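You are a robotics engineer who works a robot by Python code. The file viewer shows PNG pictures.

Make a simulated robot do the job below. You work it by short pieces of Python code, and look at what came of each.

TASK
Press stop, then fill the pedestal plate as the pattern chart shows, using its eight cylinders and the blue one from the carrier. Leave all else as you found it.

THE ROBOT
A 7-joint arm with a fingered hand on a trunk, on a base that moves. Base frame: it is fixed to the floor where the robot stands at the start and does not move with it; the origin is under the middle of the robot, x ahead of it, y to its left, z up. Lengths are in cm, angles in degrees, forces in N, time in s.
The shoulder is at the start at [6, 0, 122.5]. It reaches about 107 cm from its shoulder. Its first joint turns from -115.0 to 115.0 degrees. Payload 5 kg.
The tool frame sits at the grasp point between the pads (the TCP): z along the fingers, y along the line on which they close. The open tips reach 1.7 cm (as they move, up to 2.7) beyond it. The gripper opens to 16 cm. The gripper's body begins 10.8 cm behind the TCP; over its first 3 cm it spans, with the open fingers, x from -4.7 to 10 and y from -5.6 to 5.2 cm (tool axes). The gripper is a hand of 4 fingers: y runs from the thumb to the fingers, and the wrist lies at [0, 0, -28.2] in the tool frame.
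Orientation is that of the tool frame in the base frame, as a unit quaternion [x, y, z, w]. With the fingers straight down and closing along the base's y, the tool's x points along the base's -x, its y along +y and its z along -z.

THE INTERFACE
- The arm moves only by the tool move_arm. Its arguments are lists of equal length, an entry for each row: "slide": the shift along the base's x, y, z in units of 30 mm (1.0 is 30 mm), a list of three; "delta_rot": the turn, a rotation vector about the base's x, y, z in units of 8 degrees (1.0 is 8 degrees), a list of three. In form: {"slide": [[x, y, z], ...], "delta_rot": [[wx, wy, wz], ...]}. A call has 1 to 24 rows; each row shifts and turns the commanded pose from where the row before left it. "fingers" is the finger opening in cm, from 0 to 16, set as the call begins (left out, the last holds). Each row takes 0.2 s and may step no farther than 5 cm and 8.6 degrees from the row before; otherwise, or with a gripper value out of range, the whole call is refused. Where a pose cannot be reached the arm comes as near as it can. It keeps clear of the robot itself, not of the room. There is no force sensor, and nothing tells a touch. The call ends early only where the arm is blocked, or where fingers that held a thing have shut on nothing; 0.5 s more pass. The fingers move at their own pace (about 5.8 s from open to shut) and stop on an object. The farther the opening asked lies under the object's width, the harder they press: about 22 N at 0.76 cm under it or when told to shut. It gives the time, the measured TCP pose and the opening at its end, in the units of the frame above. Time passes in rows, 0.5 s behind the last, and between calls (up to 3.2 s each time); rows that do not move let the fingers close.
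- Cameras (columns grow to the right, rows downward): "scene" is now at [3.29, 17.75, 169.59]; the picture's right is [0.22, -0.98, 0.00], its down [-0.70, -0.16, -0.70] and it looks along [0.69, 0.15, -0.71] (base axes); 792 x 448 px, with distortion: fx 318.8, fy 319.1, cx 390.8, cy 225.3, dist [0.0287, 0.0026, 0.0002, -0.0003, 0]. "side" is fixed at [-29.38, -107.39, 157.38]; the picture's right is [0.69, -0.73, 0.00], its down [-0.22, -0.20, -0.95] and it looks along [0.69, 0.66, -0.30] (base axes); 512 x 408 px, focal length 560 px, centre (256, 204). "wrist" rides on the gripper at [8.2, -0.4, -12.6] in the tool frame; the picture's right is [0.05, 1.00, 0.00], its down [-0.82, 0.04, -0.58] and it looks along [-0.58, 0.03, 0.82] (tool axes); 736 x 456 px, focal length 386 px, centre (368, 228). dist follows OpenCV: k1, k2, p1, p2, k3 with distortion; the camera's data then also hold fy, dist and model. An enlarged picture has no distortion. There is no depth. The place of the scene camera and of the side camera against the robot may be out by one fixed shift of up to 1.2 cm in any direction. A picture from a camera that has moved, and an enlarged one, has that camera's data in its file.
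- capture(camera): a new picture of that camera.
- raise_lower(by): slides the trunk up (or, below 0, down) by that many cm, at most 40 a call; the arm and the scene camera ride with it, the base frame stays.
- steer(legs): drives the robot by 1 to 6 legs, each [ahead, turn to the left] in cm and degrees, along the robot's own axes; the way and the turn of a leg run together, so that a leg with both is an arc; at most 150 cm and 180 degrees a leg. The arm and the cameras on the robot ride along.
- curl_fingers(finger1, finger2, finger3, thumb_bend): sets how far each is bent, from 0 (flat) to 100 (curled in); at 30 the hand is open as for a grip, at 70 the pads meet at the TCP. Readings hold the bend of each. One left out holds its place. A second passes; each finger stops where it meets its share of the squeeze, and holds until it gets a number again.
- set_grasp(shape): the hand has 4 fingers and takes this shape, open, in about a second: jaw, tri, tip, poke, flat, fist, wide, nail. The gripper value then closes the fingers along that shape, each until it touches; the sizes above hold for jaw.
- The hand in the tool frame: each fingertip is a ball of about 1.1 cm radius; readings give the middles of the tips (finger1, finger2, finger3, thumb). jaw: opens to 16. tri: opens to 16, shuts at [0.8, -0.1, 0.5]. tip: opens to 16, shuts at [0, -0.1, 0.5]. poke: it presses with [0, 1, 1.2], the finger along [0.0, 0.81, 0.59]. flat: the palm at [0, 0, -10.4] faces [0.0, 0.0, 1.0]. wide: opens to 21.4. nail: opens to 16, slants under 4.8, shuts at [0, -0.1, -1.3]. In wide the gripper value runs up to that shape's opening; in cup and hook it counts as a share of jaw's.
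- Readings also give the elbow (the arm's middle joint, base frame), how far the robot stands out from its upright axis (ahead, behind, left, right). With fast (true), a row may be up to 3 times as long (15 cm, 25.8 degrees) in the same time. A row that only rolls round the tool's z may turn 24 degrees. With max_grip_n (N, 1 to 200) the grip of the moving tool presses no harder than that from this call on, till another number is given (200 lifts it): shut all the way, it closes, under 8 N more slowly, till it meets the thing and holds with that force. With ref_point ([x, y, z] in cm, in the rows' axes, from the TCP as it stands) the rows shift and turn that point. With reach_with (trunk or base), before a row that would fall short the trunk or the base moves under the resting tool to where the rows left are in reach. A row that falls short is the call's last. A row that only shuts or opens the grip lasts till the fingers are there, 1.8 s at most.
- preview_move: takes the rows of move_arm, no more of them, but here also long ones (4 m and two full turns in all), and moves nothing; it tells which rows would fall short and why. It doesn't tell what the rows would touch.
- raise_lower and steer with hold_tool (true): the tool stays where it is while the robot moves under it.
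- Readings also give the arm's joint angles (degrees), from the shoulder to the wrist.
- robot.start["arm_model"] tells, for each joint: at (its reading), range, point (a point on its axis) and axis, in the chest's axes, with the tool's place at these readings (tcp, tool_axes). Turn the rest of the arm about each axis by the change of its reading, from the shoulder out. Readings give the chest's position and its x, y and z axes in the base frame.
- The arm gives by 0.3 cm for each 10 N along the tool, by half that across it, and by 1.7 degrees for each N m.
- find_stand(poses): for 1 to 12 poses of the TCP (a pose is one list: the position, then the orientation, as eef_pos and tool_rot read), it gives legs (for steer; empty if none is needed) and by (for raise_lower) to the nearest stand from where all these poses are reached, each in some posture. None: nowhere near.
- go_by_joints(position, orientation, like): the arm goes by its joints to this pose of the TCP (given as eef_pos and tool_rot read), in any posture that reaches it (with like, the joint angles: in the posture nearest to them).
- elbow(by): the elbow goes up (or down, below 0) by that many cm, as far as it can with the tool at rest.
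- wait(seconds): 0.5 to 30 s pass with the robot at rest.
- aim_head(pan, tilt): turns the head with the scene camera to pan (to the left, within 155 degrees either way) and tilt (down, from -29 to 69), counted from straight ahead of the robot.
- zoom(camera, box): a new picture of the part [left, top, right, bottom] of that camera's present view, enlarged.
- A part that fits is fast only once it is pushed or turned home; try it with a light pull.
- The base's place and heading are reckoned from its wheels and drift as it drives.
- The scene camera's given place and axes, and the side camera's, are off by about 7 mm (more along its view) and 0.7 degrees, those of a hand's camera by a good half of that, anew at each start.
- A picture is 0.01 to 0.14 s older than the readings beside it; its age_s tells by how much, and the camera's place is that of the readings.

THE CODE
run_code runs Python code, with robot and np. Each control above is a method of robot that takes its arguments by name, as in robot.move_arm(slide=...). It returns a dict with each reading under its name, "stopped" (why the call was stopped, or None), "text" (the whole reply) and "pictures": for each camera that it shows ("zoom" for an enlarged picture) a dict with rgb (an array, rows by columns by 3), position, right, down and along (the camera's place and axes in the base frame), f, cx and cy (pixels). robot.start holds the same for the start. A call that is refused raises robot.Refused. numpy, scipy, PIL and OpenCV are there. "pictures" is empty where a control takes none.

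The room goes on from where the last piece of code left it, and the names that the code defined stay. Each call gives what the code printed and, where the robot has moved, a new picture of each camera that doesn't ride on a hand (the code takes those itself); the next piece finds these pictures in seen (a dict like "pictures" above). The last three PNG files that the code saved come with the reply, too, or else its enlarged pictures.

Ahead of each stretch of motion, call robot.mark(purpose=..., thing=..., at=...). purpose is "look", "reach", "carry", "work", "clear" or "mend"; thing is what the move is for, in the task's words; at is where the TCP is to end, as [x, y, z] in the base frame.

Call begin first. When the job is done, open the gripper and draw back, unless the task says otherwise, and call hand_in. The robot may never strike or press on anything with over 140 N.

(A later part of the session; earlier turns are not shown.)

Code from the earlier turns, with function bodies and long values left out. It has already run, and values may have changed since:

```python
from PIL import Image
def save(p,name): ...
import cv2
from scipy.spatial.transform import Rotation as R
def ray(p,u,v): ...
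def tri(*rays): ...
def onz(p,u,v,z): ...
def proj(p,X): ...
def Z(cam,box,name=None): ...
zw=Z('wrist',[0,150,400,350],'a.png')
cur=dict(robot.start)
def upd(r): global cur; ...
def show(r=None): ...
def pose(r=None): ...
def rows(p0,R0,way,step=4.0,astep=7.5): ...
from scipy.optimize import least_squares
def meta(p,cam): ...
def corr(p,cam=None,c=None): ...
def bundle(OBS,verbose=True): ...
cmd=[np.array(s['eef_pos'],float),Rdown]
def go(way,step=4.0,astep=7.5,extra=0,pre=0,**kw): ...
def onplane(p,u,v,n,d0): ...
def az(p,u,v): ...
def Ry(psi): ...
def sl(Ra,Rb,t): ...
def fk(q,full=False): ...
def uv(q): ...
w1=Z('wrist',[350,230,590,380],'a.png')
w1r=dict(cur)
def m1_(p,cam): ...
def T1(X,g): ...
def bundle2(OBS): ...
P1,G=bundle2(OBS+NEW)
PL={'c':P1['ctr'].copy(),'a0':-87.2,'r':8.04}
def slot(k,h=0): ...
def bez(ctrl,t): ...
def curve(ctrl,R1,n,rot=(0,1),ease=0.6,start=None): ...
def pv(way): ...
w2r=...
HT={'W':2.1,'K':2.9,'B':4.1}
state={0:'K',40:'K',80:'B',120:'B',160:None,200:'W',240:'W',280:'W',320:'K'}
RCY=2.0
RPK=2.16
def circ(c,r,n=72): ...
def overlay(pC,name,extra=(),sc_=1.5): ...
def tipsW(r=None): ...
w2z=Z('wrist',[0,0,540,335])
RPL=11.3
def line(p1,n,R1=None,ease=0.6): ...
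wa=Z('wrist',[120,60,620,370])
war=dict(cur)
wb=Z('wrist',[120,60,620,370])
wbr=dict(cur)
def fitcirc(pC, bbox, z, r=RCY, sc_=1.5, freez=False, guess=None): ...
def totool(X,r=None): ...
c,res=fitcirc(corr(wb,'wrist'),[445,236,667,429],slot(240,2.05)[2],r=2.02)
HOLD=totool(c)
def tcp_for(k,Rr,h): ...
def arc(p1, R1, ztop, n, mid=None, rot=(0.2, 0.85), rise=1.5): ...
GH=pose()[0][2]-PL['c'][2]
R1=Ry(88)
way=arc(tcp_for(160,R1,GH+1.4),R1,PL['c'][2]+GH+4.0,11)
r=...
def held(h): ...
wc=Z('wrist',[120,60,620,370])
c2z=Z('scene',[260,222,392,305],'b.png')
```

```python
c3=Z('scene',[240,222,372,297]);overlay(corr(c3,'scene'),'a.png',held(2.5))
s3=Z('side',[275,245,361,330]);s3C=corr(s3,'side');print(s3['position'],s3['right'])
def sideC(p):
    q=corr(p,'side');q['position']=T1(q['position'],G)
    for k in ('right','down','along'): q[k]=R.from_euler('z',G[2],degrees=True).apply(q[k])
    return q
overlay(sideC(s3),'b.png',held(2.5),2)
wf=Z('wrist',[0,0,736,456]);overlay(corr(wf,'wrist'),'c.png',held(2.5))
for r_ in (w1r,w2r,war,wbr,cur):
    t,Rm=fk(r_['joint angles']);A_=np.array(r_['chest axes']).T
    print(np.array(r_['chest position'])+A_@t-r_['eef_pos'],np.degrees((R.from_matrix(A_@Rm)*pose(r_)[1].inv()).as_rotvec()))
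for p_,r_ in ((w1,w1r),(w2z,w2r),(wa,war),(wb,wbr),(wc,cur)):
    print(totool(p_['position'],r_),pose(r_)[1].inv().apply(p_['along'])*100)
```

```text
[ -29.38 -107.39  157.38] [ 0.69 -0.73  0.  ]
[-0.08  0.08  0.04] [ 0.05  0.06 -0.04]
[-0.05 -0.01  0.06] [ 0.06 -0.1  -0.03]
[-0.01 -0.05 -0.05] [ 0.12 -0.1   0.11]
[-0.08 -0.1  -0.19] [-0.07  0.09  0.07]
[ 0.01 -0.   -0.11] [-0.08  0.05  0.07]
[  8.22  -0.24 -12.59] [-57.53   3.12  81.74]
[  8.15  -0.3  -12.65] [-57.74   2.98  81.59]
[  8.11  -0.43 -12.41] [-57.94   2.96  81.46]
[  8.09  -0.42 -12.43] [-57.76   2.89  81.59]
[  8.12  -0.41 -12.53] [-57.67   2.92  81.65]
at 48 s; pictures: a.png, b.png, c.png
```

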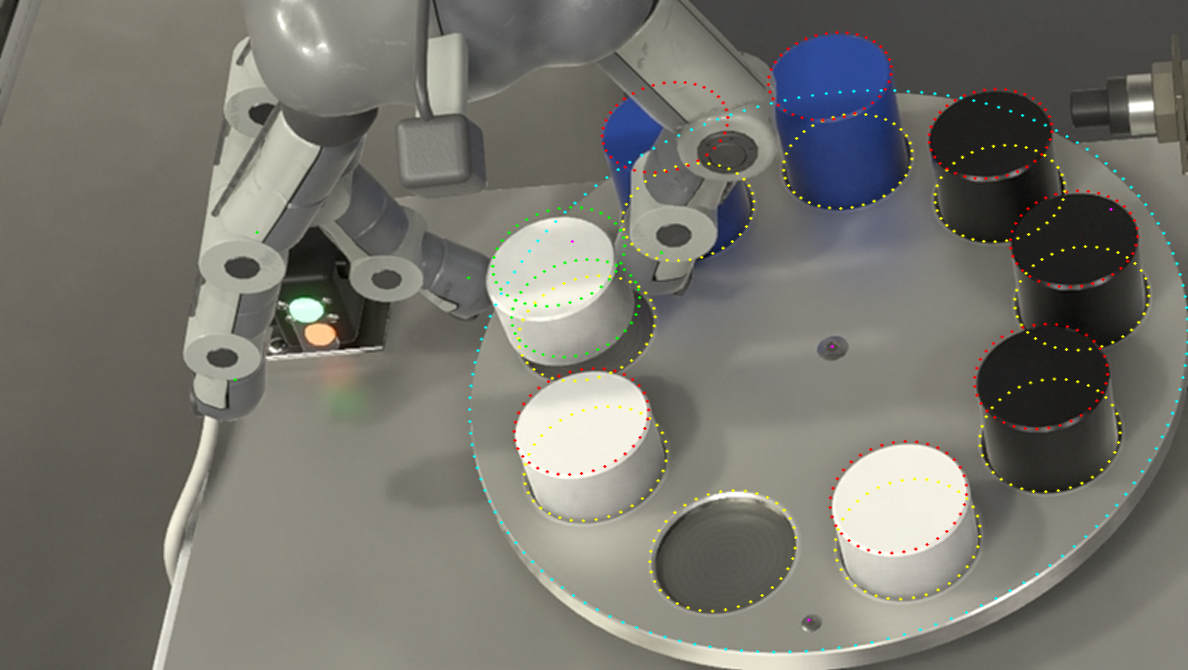

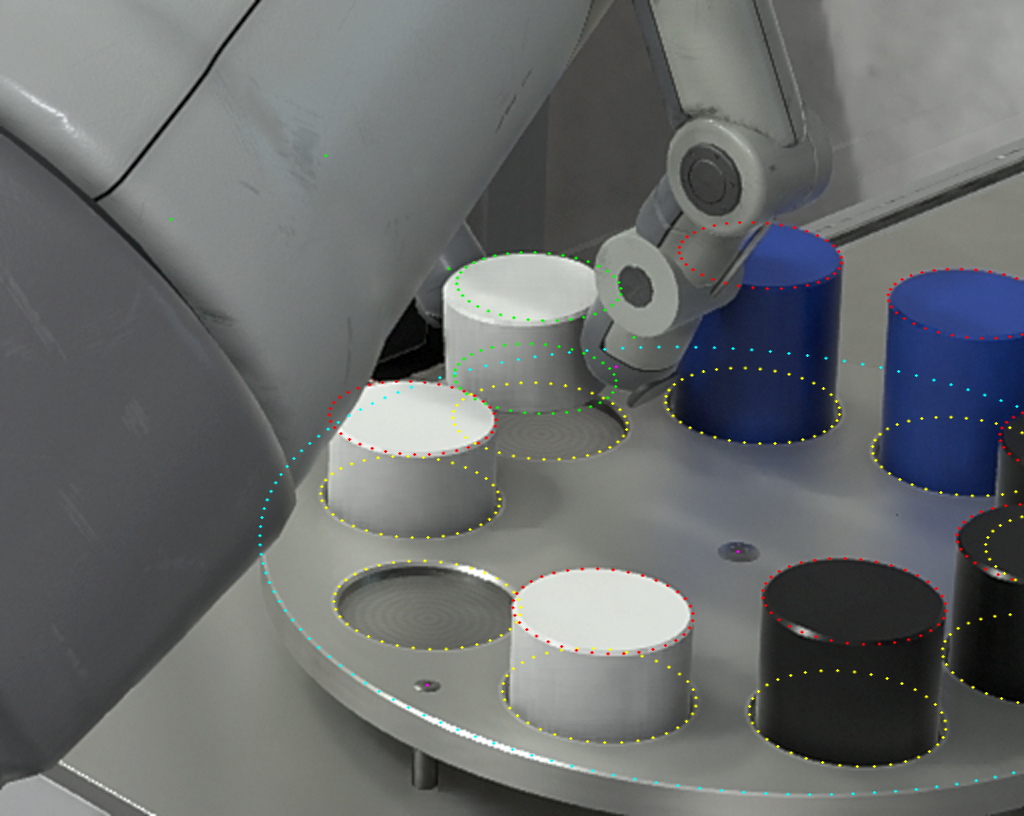

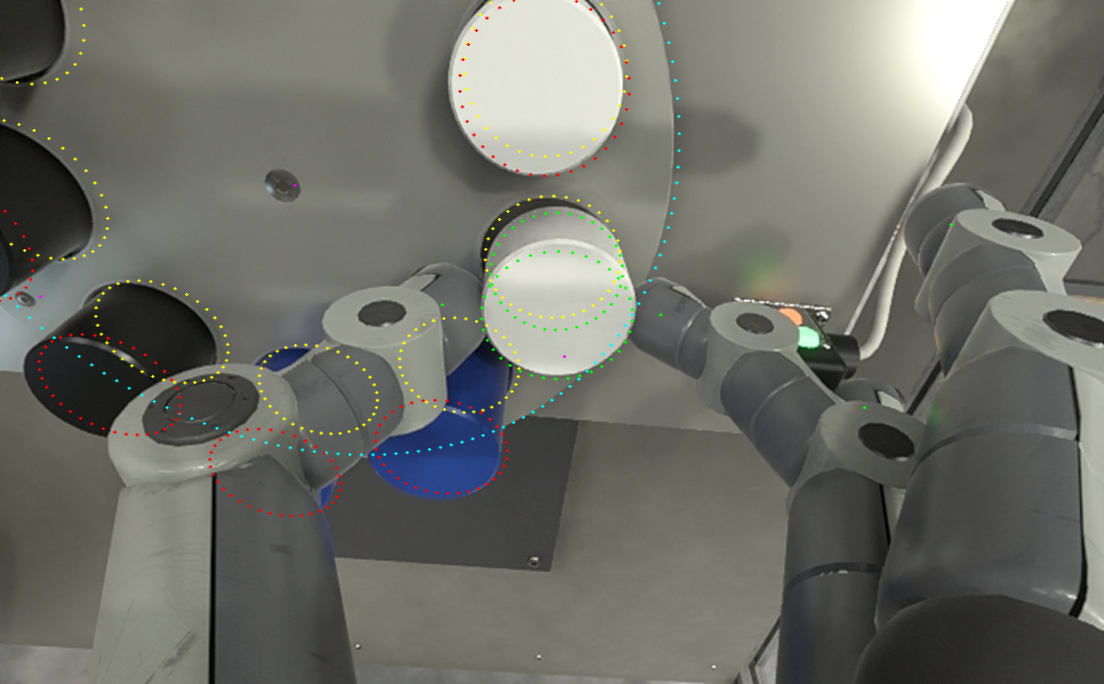

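```python
from scipy.ndimage import map_coordinates,gaussian_filter
OFF={k:np.zeros(3) for k in state}
def capsules(cam,r=None):
    r=r or cur;p,Rr=pose(r);ft=np.array(r['fingertips']);C=[]
    def chain(ps_,rs):
        for a,b,q in zip(ps_[:-1],ps_[1:],rs): C.append((p+Rr.apply(a),p+Rr.apply(b),q))
    t=ft[3];j1=t+[0,-1.9,-2.0];j2=np.array([0,-4.6+0.45*t[1],-5.2])
    chain([t,j1,j1,j2,j2,[0,-3.5,-10.5]],[1.45,2.2,1.7,2.5,1.9])
    t=ft[1];j1=t+[0,2.1,-1.6];j2=np.array([0,5+0.45*t[1],-4.3])
    chain([t,j1,j1,j2,j2,[0,4,-10.5]],[1.2,1.8,1.4,2.1,1.6])
    for t in (ft[0],ft[2]): chain([t,[t[0],3.6+0.5*t[1],-5],[t[0],4,-10.5]],[2.0,2.0])
    if cam!='wrist':
        chain([[0,0,-15],[0,0,-16],[0,0,-30]],[6.8,5.5]);chain([[8.8,-.4,-13.3],[4,0,-14]],[2.3])
        e=np.array(r['elbow']);sh=np.array(r['chest position'])+6*np.array(r['chest axes'][0])
        C+=[(p+Rr.apply([0,0,-28]),e,7),(e,sh,7.5)]
    return C
def visible(o,X,caps,cyls,skip=None):
    X=np.atleast_2d(X);D=o-X;L=np.linalg.norm(D,axis=1);D=D/L[:,None];ok=np.ones(len(X),bool)
    for a,b,q in caps:
        for t in np.linspace(0,1,max(2,int(np.linalg.norm(b-a)/q*2.5)+1)):
            c=a+(b-a)*t;s_=np.clip(((c-X)*D).sum(1),0,L);ok&=np.linalg.norm(X+D*s_[:,None]-c,axis=1)>q
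    for nm,(top,h) in cyls.items():
        if nm==skip: continue
        for z in np.linspace(top[2]-h,top[2]+.05,9):
            s_=(z-X[:,2])/D[:,2];Q=X+D*s_[:,None]
            ok&=~((s_>0.15)&(np.linalg.norm(Q[:,:2]-top[:2],axis=1)<2.1))
    return ok
def cylpts(o,top,ax,h,bottom=False,n=48):
    # silhouette samples, as (radius,angle,depth below top), with tangents flagged
    e1=np.cross([0,1,0],ax);e1/=np.linalg.norm(e1);e2=np.cross(ax,e1)
    d=o-top;a0=np.arctan2(d@e2,d@e1);rho=np.hypot(d@e1,d@e2);lim=np.arccos(min(1,2/rho))
    L=[]
    for a in np.linspace(-np.pi,np.pi,n,endpoint=False):
        if abs(a)>lim:
            el=np.arctan2(d@ax,2-rho*np.cos(a))
            L.append((2.0,a0+a,0.1,0) if el>np.pi/4 else (1.9,a0+a,0.0,0))
        elif bottom and abs(a)<lim-0.15:
            el=np.arctan2(d@ax+h,rho*np.cos(a)-2)
            L.append((2.0,a0+a,h-0.1,0) if el>np.pi/4 else (1.9,a0+a,h,0))
    if rho>3:
        for sg in (-1,1):
            for dz in np.arange(0.4,h-0.3,0.35): L.append((2.0,a0+sg*lim,dz,1))
    return np.array(L)
def cylxyz(L,top,ax):
    e1=np.cross([0,1,0],ax);e1/=np.linalg.norm(e1);e2=np.cross(ax,e1)
    c,s_=np.cos(L[:,1:2]),np.sin(L[:,1:2])
    X=top+L[:,:1]*RS*(c*e1+s_*e2)-L[:,2:3]*ax
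    T=np.where(L[:,3:4]>0,ax,-s_*e1+c*e2);return X,T
RS=1.01
def search(pC,img,X,T,rng):
    q=proj(pC,X);t=proj(pC,X+0.01*T)-q;t/=np.linalg.norm(t,axis=1)[:,None];n=np.c_[-t[:,1],t[:,0]]
    s_=np.arange(-rng,rng+.01,0.25);Q=q[:,None]+n[:,None]*s_[None,:,None]-0.5
    v=np.stack([map_coordinates(img[...,c],[Q[...,1],Q[...,0]],order=1,mode='nearest') for c in range(3)],-1)
    g=np.linalg.norm(np.gradient(gaussian_filter(v,(0,2,0)),axis=1),axis=2)*4
    j=(g*np.exp(-0.5*(s_/(rng*1.1))**2)).argmax(1);gm=g[np.arange(len(j)),j]
    H_,W_=img.shape[:2]
    ok=(gm>4)&(j>1)&(j<len(s_)-2)&(q[:,0]>rng)&(q[:,0]<W_-rng)&(q[:,1]>rng)&(q[:,1]<H_-rng)
    return q+n*s_[j][:,None],n,ok
def prep(p): return gaussian_filter(255*(p['rgb']/255.)**0.7,(0.7,0.7,0))
ZA=np.array([0,0,1.])
def allcyl(heldc=None):
    c={k:(slot(k,HT[s_])+OFF[k],HT[s_]) for k,s_ in state.items() if s_}
    if heldc is not None: c['held']=heldc
    return c
def shiftcam(pC,x):
    q=dict(pC);Rr=R.from_rotvec(np.radians(x[3:]));q['position']=pC['position']+x[:3]
    for k in ('right','down','along'): q[k]=Rr.apply(pC[k])
    return q
MOVED=set()
def fitcam(pC,cam,heldc=None,r=None):
    o=pC['position'];caps=capsules(cam,r);cy=allcyl(heldc);Xs=[];Ts=[];Ws=[]
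    def add(X,T,w_,skip=None):
        ok=visible(o,X,caps,cy,skip);Xs.append(X[ok]);Ts.append(T[ok]);Ws.append(np.full(ok.sum(),w_))
    def ring(c,r_,n,sel):
        X=circ(c,r_,n);N=(X-c)/r_;d=o-X;d[:,2]=0;cs=(N*d).sum(1)/np.linalg.norm(o-X,axis=1)
        m=sel(cs);return X[m],np.cross(ZA,N)[m]
    for k,s_ in state.items():
        if s_: add(*cylxyz(cylpts(o,cy[k][0],ZA,HT[s_]),cy[k][0],ZA),0.3 if k in MOVED else 1,k)
        add(*ring(slot(k,-0.05),2.15,48,lambda c:c>0),0.7)
    add(*ring(PL['c']-[0,0,.05],11.35,160,lambda c:c<0),0.7)
    X=np.concatenate(Xs);T=np.concatenate(Ts);W=np.concatenate(Ws);img=prep(pC)
    ppc=pC['f']/((PL['c']-o)@pC['along']) if cam!='wrist' else pC['f']/18
    x=np.zeros(6);pr=np.array([.3,.3,.3,.25,.25,.25])
    for rg in (0.45,0.3,0.2,0.12,0.1):
        e,n,ok=search(shiftcam(pC,x),img,X,T,max(2.5,rg*ppc))
        f=lambda x:np.r_[W[ok]*((proj(shiftcam(pC,x),X[ok])-e[ok])*n[ok]).sum(1)/(0.04*ppc),x/pr]
        s_=least_squares(f,x,loss='cauchy',f_scale=max(1,rg*8));x=s_.x
    print(cam,'fit',x,'n',ok.sum(),'/',len(ok),'med err cm %.3f'%(np.median(np.abs(s_.fun[:-6]))*0.04))
    q=shiftcam(pC,x);q['cam']=cam;return q
def fitheld(views,top0,h,r=None,bottom=True,skip=None,rgs=(0.45,0.3,0.2,0.12,0.1)):
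    x=np.r_[top0,0,0];cy=allcyl()
    axis=lambda x:np.array([x[3],x[4],1])/np.linalg.norm([x[3],x[4],1])
    imgs=[prep(v) for v in views]
    for rg in rgs:
        data=[]
        for v,img in zip(views,imgs):
            o=v['position'];L=cylpts(o,x[:3],axis(x),h,bottom,72);X,T=cylxyz(L,x[:3],axis(x))
            ppc=v['f']/((x[:3]-o)@v['along'])
            e,n,ok=search(v,img,X,T,max(2.5,rg*ppc));ok&=visible(o,X,capsules(v['cam'],r),cy,skip)
            if ok.sum(): data.append((v,L[ok],e[ok],n[ok],ppc))
        f=lambda x:np.concatenate([((proj(v,cylxyz(L,x[:3],axis(x))[0])-e)*n).sum(1)/(0.04*ppc) for v,L,e,n,ppc in data]+[(x[:3]-top0)/[.4,.4,.15],x[3:]/0.04])
        s_=least_squares(f,x,loss='cauchy',f_scale=max(1,rg*8));x=s_.x
    print('cyl n',[len(d[1]) for d in data],'med %.3f'%(np.median(np.abs(s_.fun))*0.04),'top-pred',x[:3]-top0,'tilt',np.degrees(x[3:]))
    return x[:3],axis(x)
def rings(top,ax,h):
    L=np.array([(2,a,d,0) for d in (0.1,h-0.1) for a in np.linspace(0,2*np.pi,36,endpoint=False)]);return [cylxyz(L,top,ax)[0]]
top0=pose()[0]+pose()[1].apply(HOLD)
vw=fitcam(corr(wf,'wrist'),'wrist',(top0,2.5));vc=fitcam(corr(c3,'scene'),'scene',(top0,2.5));vs=fitcam(sideC(s3),'side',(top0,2.5))
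for vv in ([vw],[vc,vs],[vw,vc,vs]):
    top,ax=fitheld(vv,top0+[-.1,.2,0],2.5);print(top-slot(160),top-2.5*ax-slot(160))
overlay(vw,'a.png',rings(top,ax,2.5));overlay(vc,'b.png',rings(top,ax,2.5));overlay(vs,'c.png',rings(top,ax,2.5),2)
```

```text
wrist fit [ 0.14  0.15 -0.28  0.23  0.2  -0.  ] n 192 / 420 med err cm 0.016
scene fit [ 0.16  0.63  0.37 -0.27  0.2  -0.29] n 426 / 431 med err cm 0.012
side fit [ 0.04 -0.18 -0.07  0.02 -0.02  0.09] n 259 / 356 med err cm 0.008
cyl n [64] med 0.007 top-pred [-0.16  0.07 -0.01] tilt [-0.88  3.15]
[-0.36  0.39  3.64] [-0.32  0.25  1.15]
cyl n [55, 7] med 0.011 top-pred [-0.2   0.09 -0.13] tilt [-5.84  2.26]
[-0.4   0.4   3.52] [-0.15  0.3   1.04]
cyl n [66, 57, 7] med 0.011 top-pred [-0.22  0.05 -0.04] tilt [-3.54  2.21]
[-0.43  0.37  3.61] [-0.27  0.27  1.12]
at 48 s; pictures: a.png, b.png, c.png
```

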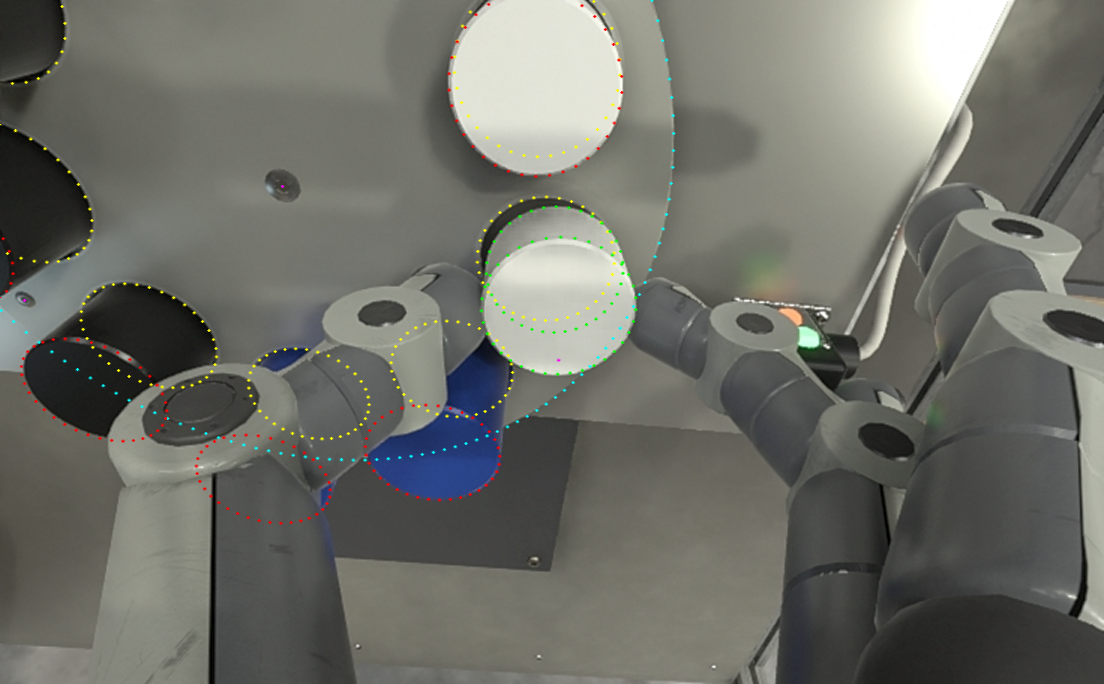

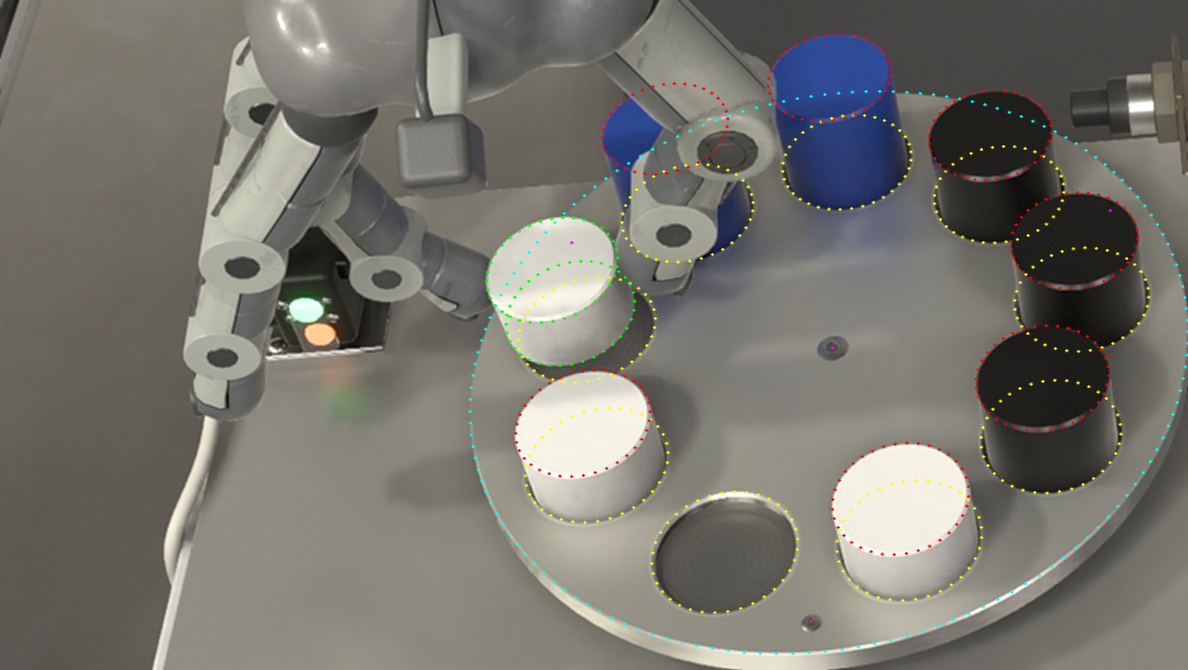

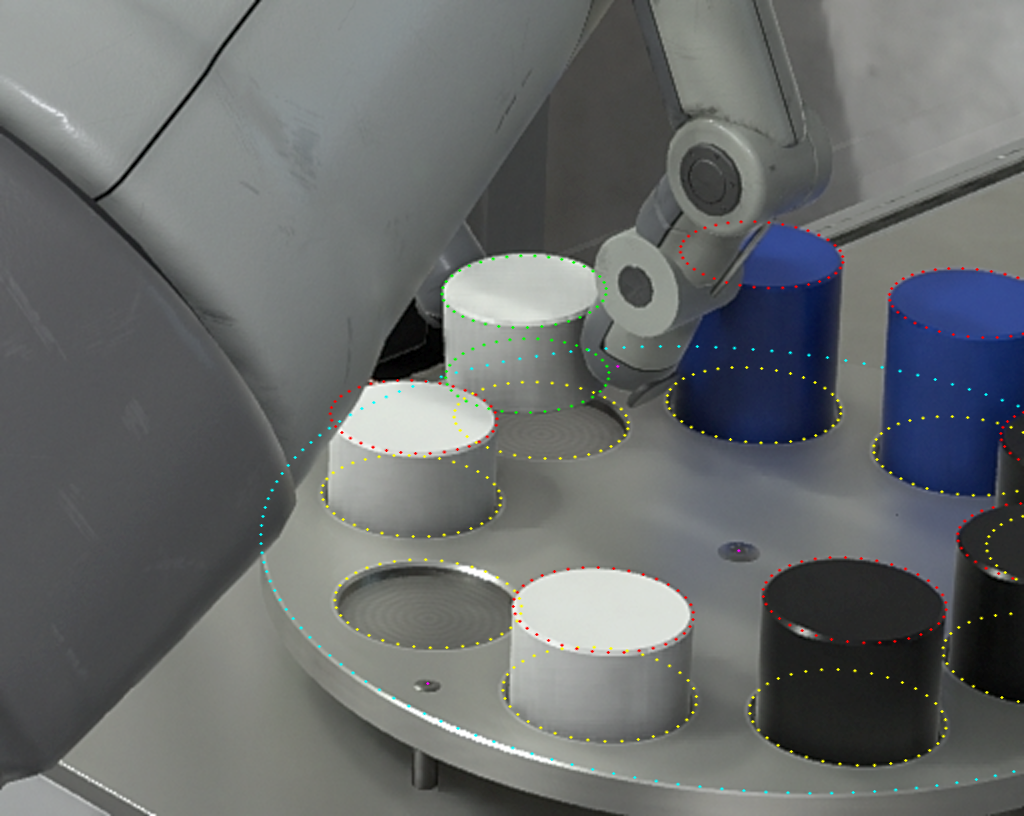

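```python
r=upd(robot.curl_fingers(finger3=2));print(r['text'])
def look(h,scene=True,side=False,name='a.png',guess=None):
    global vw,vc
    top0=pose()[0]+pose()[1].apply(HOLD) if guess is None else guess
    vw=fitcam(corr(Z('wrist',[0,0,736,456]),'wrist'),'wrist',(top0,h));vv=[vw]
    if scene:
        vc=fitcam(corr(Z('scene',[265,220,405,303]),'scene'),'scene',(top0,h));vv.append(vc)
    if side: vv.append(fitcam(sideC(Z('side',[280,245,410,345])),'side',(top0,h)))
    top,ax=fitheld(vv,top0,h)
    for v,nm in zip(vv,['a.png','b.png','c.png']): overlay(v,nm,rings(top,ax,h))
    return top,ax
top,ax=look(2.5,guess=top);print(top-slot(160),top-2.5*ax-slot(160))
```

```text
time_s: 49.3
eef_pos: [71.9, -34.24, 102.1]
tool_rot: [0.016, 1.0, 0.001, -0.001]
gripper_width: 11.98
shape: fingers
bend: [22.0, 61.0, 11.0, 61.0]
fingertips: [[3.01, 10.09, 0.15], [-0.06, 2.9, 0.56], [-2.96, 11.4, -0.68], [0.08, -3.07, 0.39]]
joint angles: [-5.4, 58.8, 50.4, 69.2, -68.3, 84.2, -64.1]
elbow: [44.51, -60.85, 140.46]
trunk travel left (down, up): [-83.3, 15.7]
robot x, y, heading: [4.0, -62.82, -6.7]
stands out: [70.4, 30.2, 49.2, 34.5]
chest position: [4.3, -62.72, 122.43]
chest axes: [[0.9936, -0.1129, -0.0001], [0.1129, 0.9936, -0.0002], [0.0001, 0.0002, 1.0]]
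head pan, tilt: [-5.0, 45.0]
wrist fit [ 0.14  0.16 -0.25  0.24  0.19 -0.  ] n 187 / 416 med err cm 0.022
scene fit [ 0.16  0.63  0.43 -0.28  0.22 -0.29] n 428 / 430 med err cm 0.014
cyl n [64, 56] med 0.014 top-pred [-0.04  0.02  0.01] tilt [-4.52  2.74]
[-0.47  0.38  3.62] [-0.27  0.26  1.13]
at 49 s; pictures: scene, side, a.png, b.png
```

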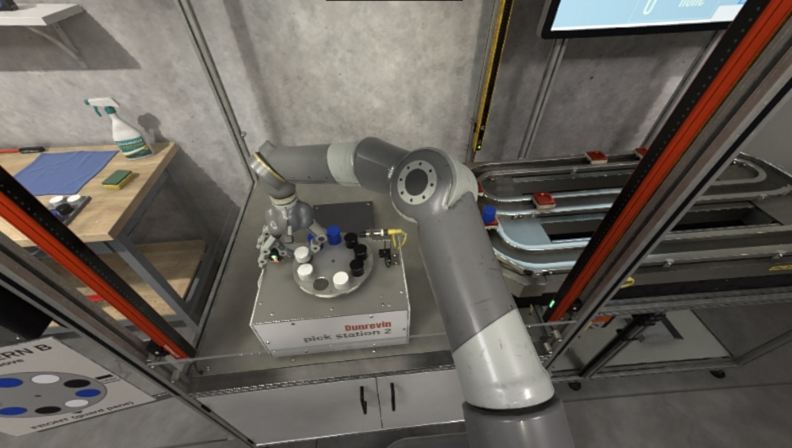

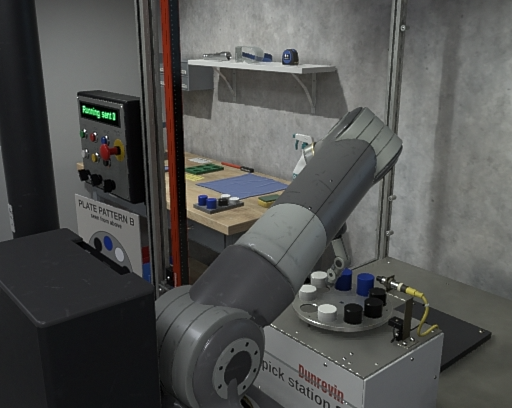

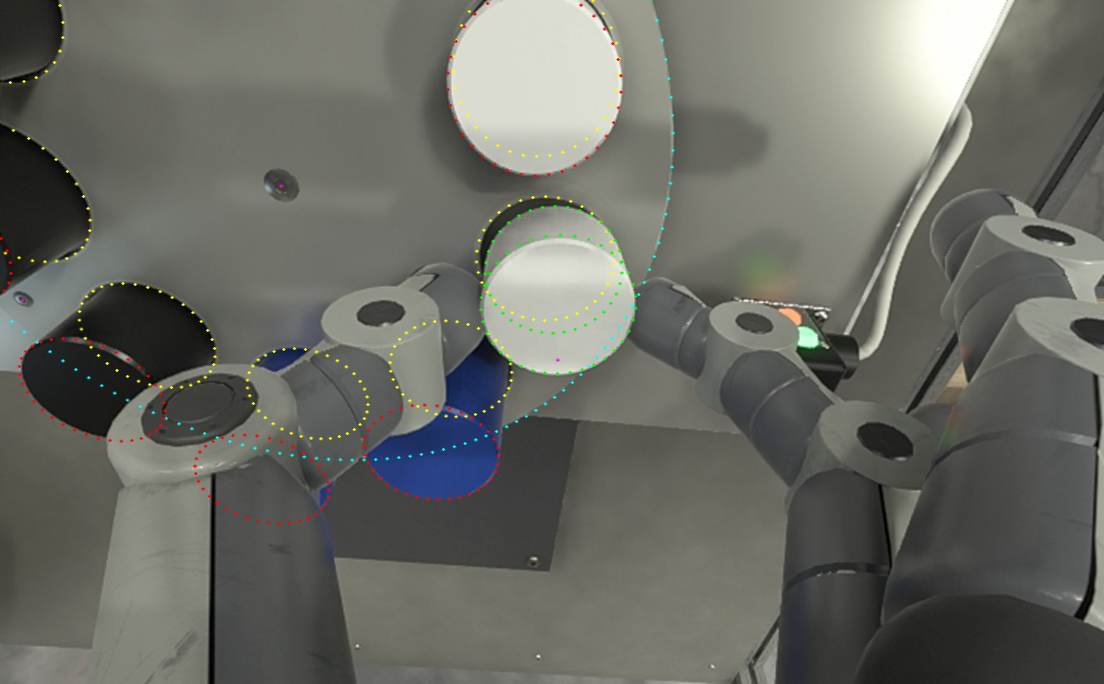

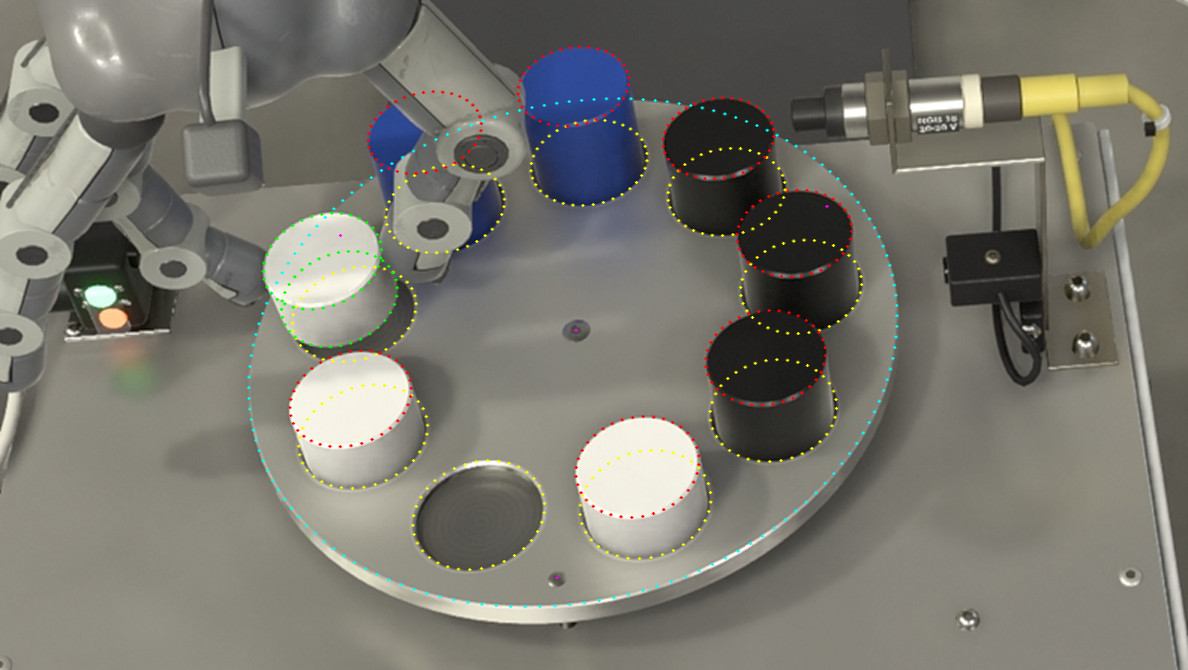

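```python
def seat(k,top,ax,col,extra=0.0):
    h=HT[col]+0.4;b=top-(h-0.4)*ax-slot(k);dz=top[2]-slot(k,HT[col])[2]+extra
    p0=cmd[0].copy();d=np.array([-b[0],-b[1],0]);print('shift',d,'down',dz)
    return go([(p0+d*a-[0,0,dz*c],None) for a,c in [(0.9,0.2),(1,0.48),(1,0.78),(1,1)]])
r=seat(160,top,ax,'W');show()
top,ax=look(2.1,guess=slot(160,2.1),side=True);print(top-slot(160))
```

```text
shift [ 0.31 -0.28  0.  ] down 1.5214668583554243
rows 4 stopped None err [-0.04  0.22  0.23] [0.12 0.11 0.17] w 11.98
stopped : None
time_s : 50.4
eef_pos : [72.25, -34.44, 100.65]
tool_rot : [0.016, 1.0, 0.001, -0.001]
gripper_width : 11.98
shape : fingers
bend : [22.0, 61.0, 9.0, 61.0]
fingertips : [[3.01, 10.09, 0.15], [-0.06, 2.9, 0.56], [-3.03, 11.59, -0.83], [0.08, -3.07, 0.39]]
joint angles : [-5.5, 60.1, 49.8, 69.0, -68.4, 82.9, -63.8]
elbow : [45.09, -61.11, 139.58]
robot x, y, heading : [4.0, -62.82, -6.7]
chest position : [4.29, -62.72, 122.44]
wrist fit [ 0.01  0.16 -0.23  0.17  0.16  0.05] n 171 / 422 med err cm 0.020
scene fit [ 0.16  0.65  0.4  -0.28  0.21 -0.3 ] n 424 / 426 med err cm 0.013
side fit [-0.1  -0.22  0.09 -0.01 -0.    0.07] n 327 / 333 med err cm 0.013
cyl n [65, 44, 1] med 0.022 top-pred [-0.36  0.02  0.38] tilt [-2.27  0.51]
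[-0.36  0.02  2.48]
at 50 s; pictures: scene, side, a.png, b.png, c.png
```

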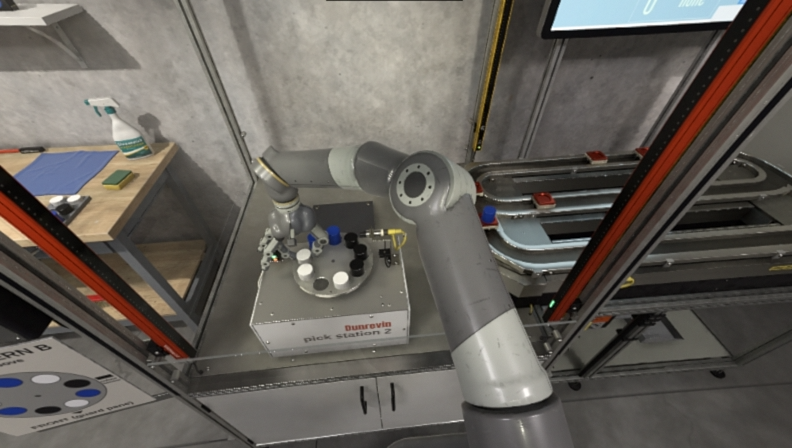

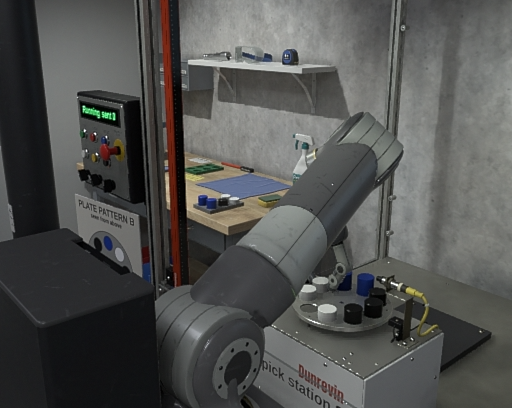

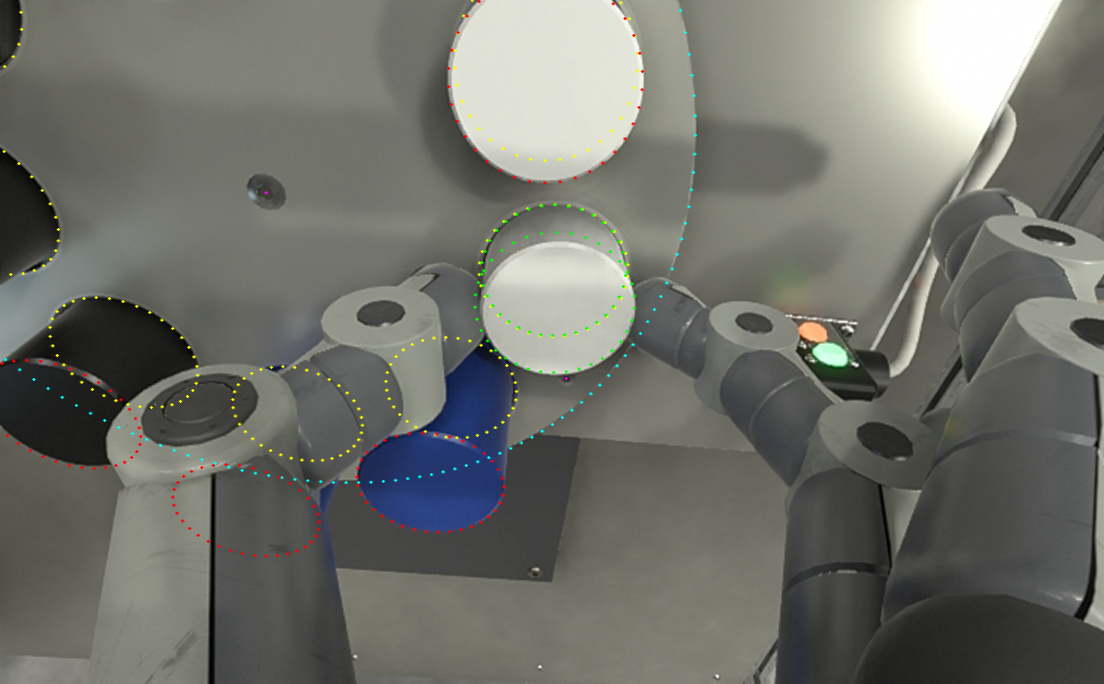

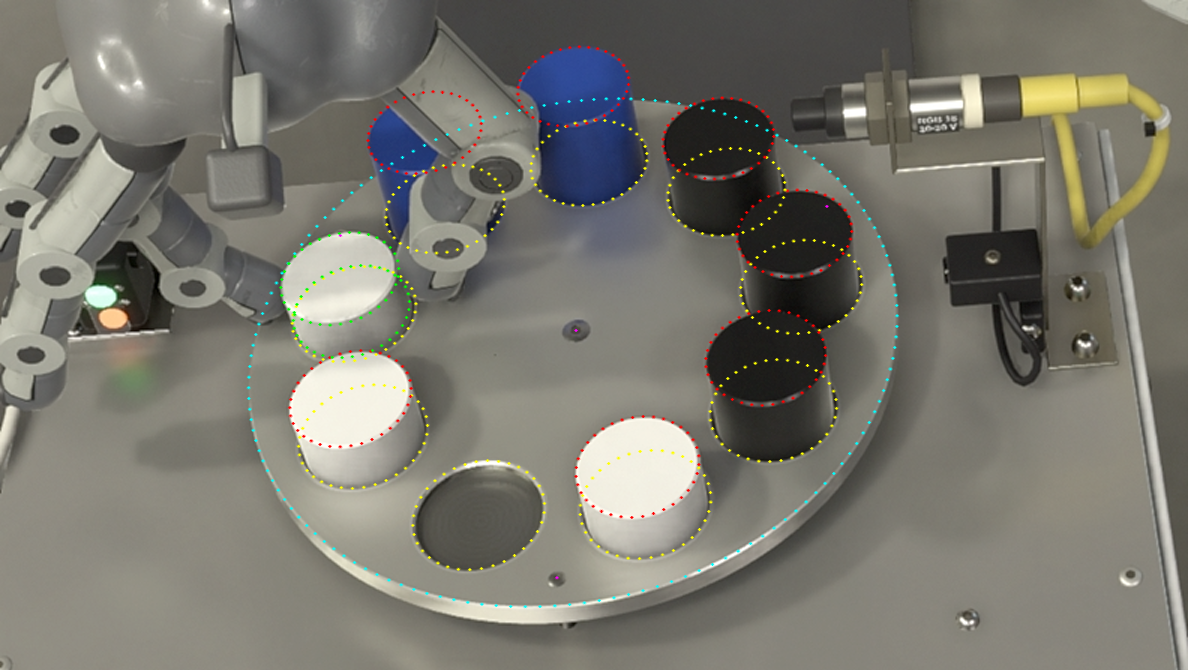

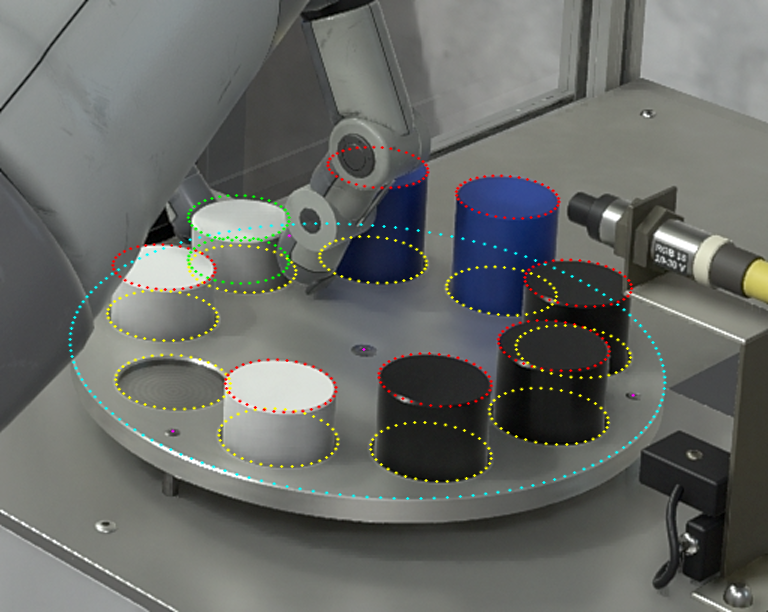

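```python
t_,a_=fitheld([vw,vc],slot(160,2.15),2.1,bottom=False);print(t_-slot(160))
robot.mark(purpose='clear',thing='white cylinder',at=slot(160,7).round(1).tolist())
r=upd(robot.curl_fingers(finger1=2,finger2=56,finger3=2,thumb_bend=56));show()
def check(k,col,side=False):
    global vw,vc
    top0=slot(k,HT[col]);state[k]=None
    vw=fitcam(corr(Z('wrist',[0,0,736,456]),'wrist'),'wrist',(top0,HT[col]))
    vc=fitcam(corr(Z('scene',[265,220,405,303]),'scene'),'scene',(top0,HT[col]))
    top,ax=fitheld([vw,vc],top0,HT[col],bottom=False);state[k]=col
    overlay(vw,'a.png');overlay(vc,'b.png')
    if side: overlay(sideC(Z('side',[280,245,410,345])),'c.png')
    return top,ax
top,ax=check(160,'W',True)
```

```text
cyl n [34, 20] med 0.008 top-pred [ 0.01  0.13 -0.06] tilt [-1.92  1.44]
[0.01 0.13 2.09]
stopped : None
time_s : 51.7
eef_pos : [72.23, -34.43, 100.63]
tool_rot : [0.016, 1.0, 0.001, -0.001]
gripper_width : 14.75
shape : fingers
bend : [7.0, 56.0, 2.0, 56.0]
fingertips : [[3.03, 11.94, -1.03], [-0.05, 3.72, 0.59], [-2.98, 12.28, -1.33], [-0.01, -4.02, 0.43]]
joint angles : [-5.4, 60.1, 49.8, 69.0, -68.4, 82.9, -63.7]
elbow : [45.25, -60.81, 139.38]
robot x, y, heading : [4.0, -62.82, -6.7]
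chest position : [4.3, -62.72, 122.43]
wrist fit [ 0.01  0.14 -0.23  0.22  0.14  0.04] n 187 / 441 med err cm 0.022
scene fit [ 0.13  0.67  0.34 -0.28  0.17 -0.31] n 422 / 427 med err cm 0.013
cyl n [51, 35] med 0.008 top-pred [-0.08  0.04 -0.04] tilt [-3.06  0.1 ]
at 52 s; pictures: scene, side, a.png, b.png, c.png
```

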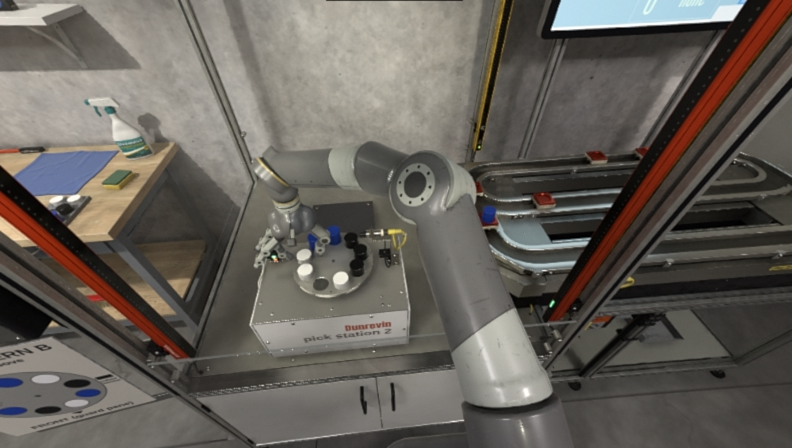

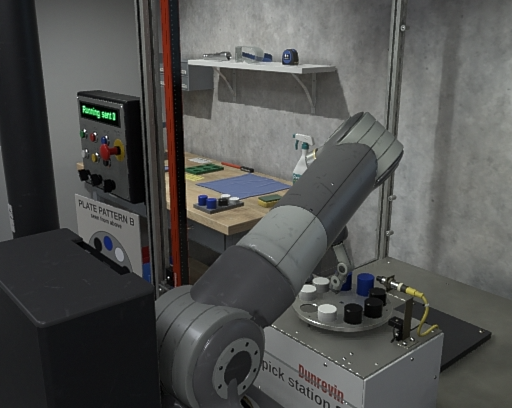

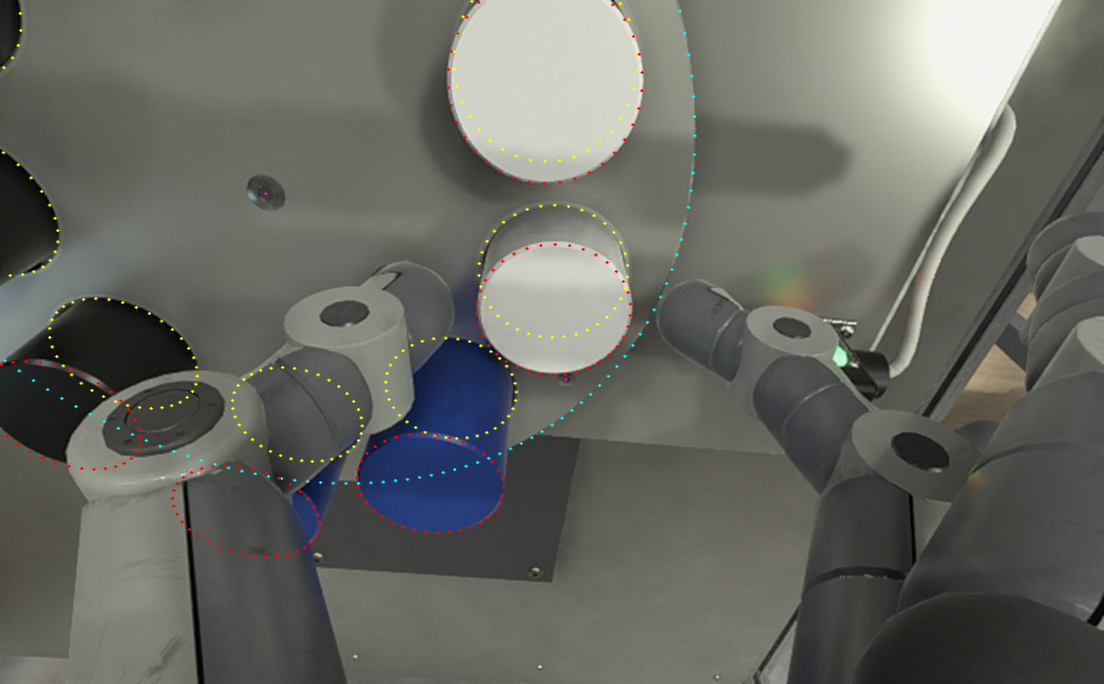

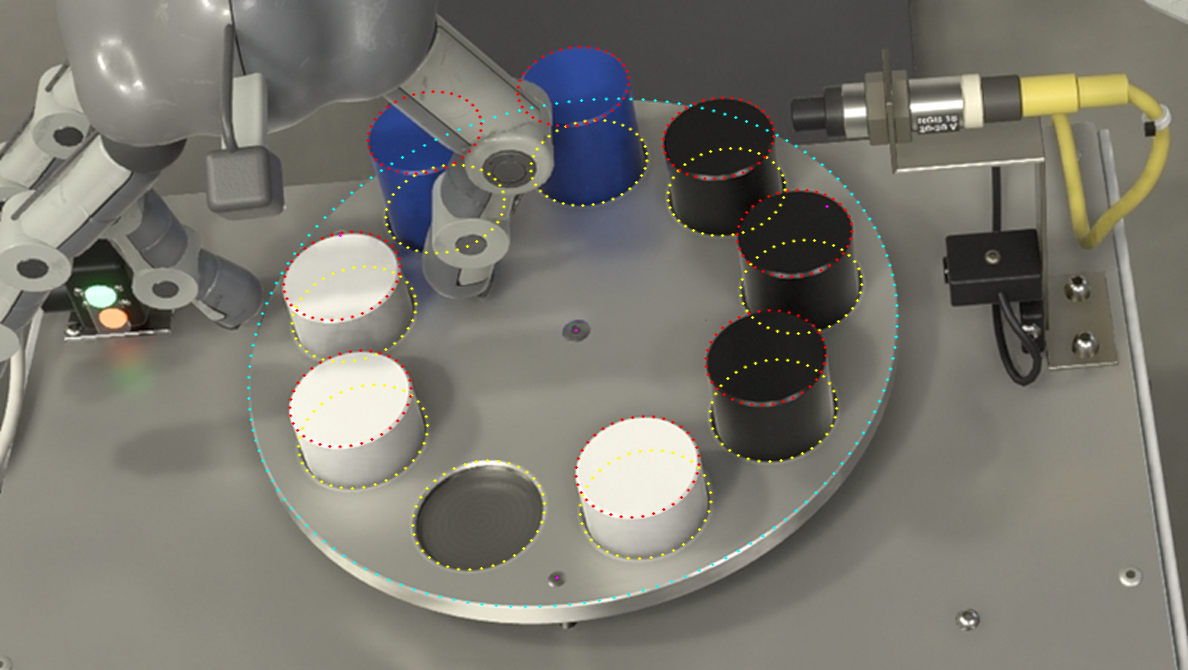

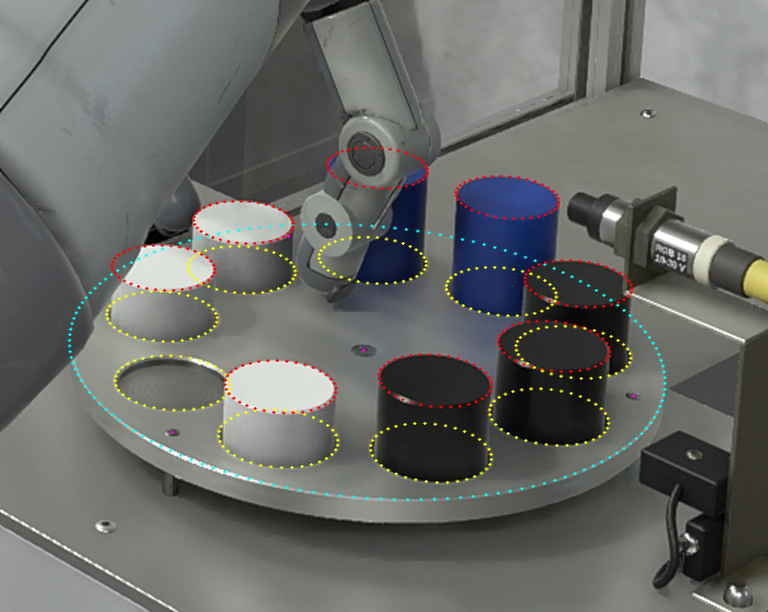

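```python
OFF[160]=np.r_[(top-slot(160))[:2],0];MOVED.add(160)
HEp=[];HER=[]
for p_,r_ in ((w1,w1r),(w2z,w2r),(wa,war),(wb,wbr),(zw,robot.start)):
    q=corr(p_,'wrist');HEp.append(totool(q['position'],r_));HER.append((pose(r_)[1].inv()*R.from_matrix(np.stack([q['right'],q['down'],q['along']],1))).as_quat())
HEp=np.mean(HEp,0);HER=R.from_quat(HER).mean();print(HEp)
def truetool(v):
    Rr=R.from_matrix(np.stack([v['right'],v['down'],v['along']],1))*HER.inv()
    return v['position']-Rr.apply(HEp),Rr
tp,tR=truetool(vw);print('true-cmd',tp-cmd[0],np.degrees((tR*cmd[1].inv()).as_rotvec()),'cyl in tool',tR.inv().apply(top-tp))
for RS in (1.0,1.005,1.01,1.015):
    fitheld([vw,vc],slot(200,2.1),2.1,bottom=False,skip=200)
RS=1.01
R1=Ry(133)
way=arc(slot(40,6.0)-[0,.2,0],R1,PL['c'][2]+7.6,12)
print(np.array([w_[0]-PL['c'] for w_ in way]))
if pv(way):
    robot.mark(purpose='reach',thing='black cylinder',at=slot(40,2.5).round(1).tolist())
    r=go(way,astep=8.55,fingers=5.6);show()
def aim(k):
    global vw
    vw=fitcam(corr(Z('wrist',[0,0,736,456]),'wrist'),'wrist');tp,tR=truetool(vw)
    overlay(vw,'a.png',[tp+tR.apply(cur['fingertips'])])
    print('true-cmd',tp-cmd[0],np.degrees((tR*cmd[1].inv()).as_rotvec()),'true-slot',tp-slot(k))
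    return tp-cmd[0]
E=aim(40);_=Z('scene',[265,190,445,303],'b.png');_=Z('side',[280,215,450,345],'c.png')
```

```text
[  8.42  -0.38 -12.92]
true-cmd [ 0.06  0.31 -0.07] [0.43 0.31 0.22] cyl in tool [ 0.38  0.03 -0.11]
cyl n [55, 45] med 0.008 top-pred [-0.03  0.01  0.09] tilt [ 0.87 -0.13]
cyl n [55, 45] med 0.008 top-pred [-0.02  0.01  0.04] tilt [ 0.35 -0.51]
cyl n [55, 45] med 0.009 top-pred [-0.02  0.01 -0.01] tilt [-0.61 -0.52]
cyl n [55, 45] med 0.011 top-pred [-0.02  0.01 -0.05] tilt [-1.36 -0.77]
[[ 2.62  7.37  4.36]
 [ 2.62  7.37  6.27]
 [ 2.73  6.84  7.41]
 [ 3.03  5.41  7.6 ]
 [ 3.47  3.35  7.6 ]
 [ 3.99  0.89  7.6 ]
 [ 4.5  -1.53  7.6 ]
 [ 4.95 -3.69  7.6 ]
 [ 5.29 -5.3   7.59]
 [ 5.46 -6.07  7.33]
 [ 5.46 -6.1   6.74]
 [ 5.46 -6.1   6.  ]]
12 every row is in reach
rows 12 stopped None err [-0.02  0.2   0.09] [-0.04  0.11  0.07] w 5.57
stopped : None
time_s : 54.6
eef_pos : [75.11, -47.92, 104.49]
tool_rot : [-0.367, 0.93, 0.0, -0.001]
gripper_width : 5.57
shape : tip
bend : [1.0, 56.0, 2.0, 56.0]
fingertips : [[3.02, 12.57, -1.58], [-0.05, 3.72, 0.59], [-2.98, 12.22, -1.26], [-0.01, -4.02, 0.43]]
joint angles : [9.7, 56.6, 54.4, 72.9, -70.3, 86.2, -119.6]
elbow : [43.64, -69.5, 142.07]
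robot x, y, heading : [4.0, -62.82, -6.7]
chest position : [4.29, -62.7, 122.46]
wrist fit [ 0.1   0.07 -0.13 -0.18  0.08 -0.05] n 325 / 454 med err cm 0.012
true-cmd [ 0.07  0.14 -0.02] [-0.16  0.24 -0.08] true-slot [ 0.07 -0.06  5.98]
at 55 s; pictures: scene, side, a.png, b.png, c.png
```

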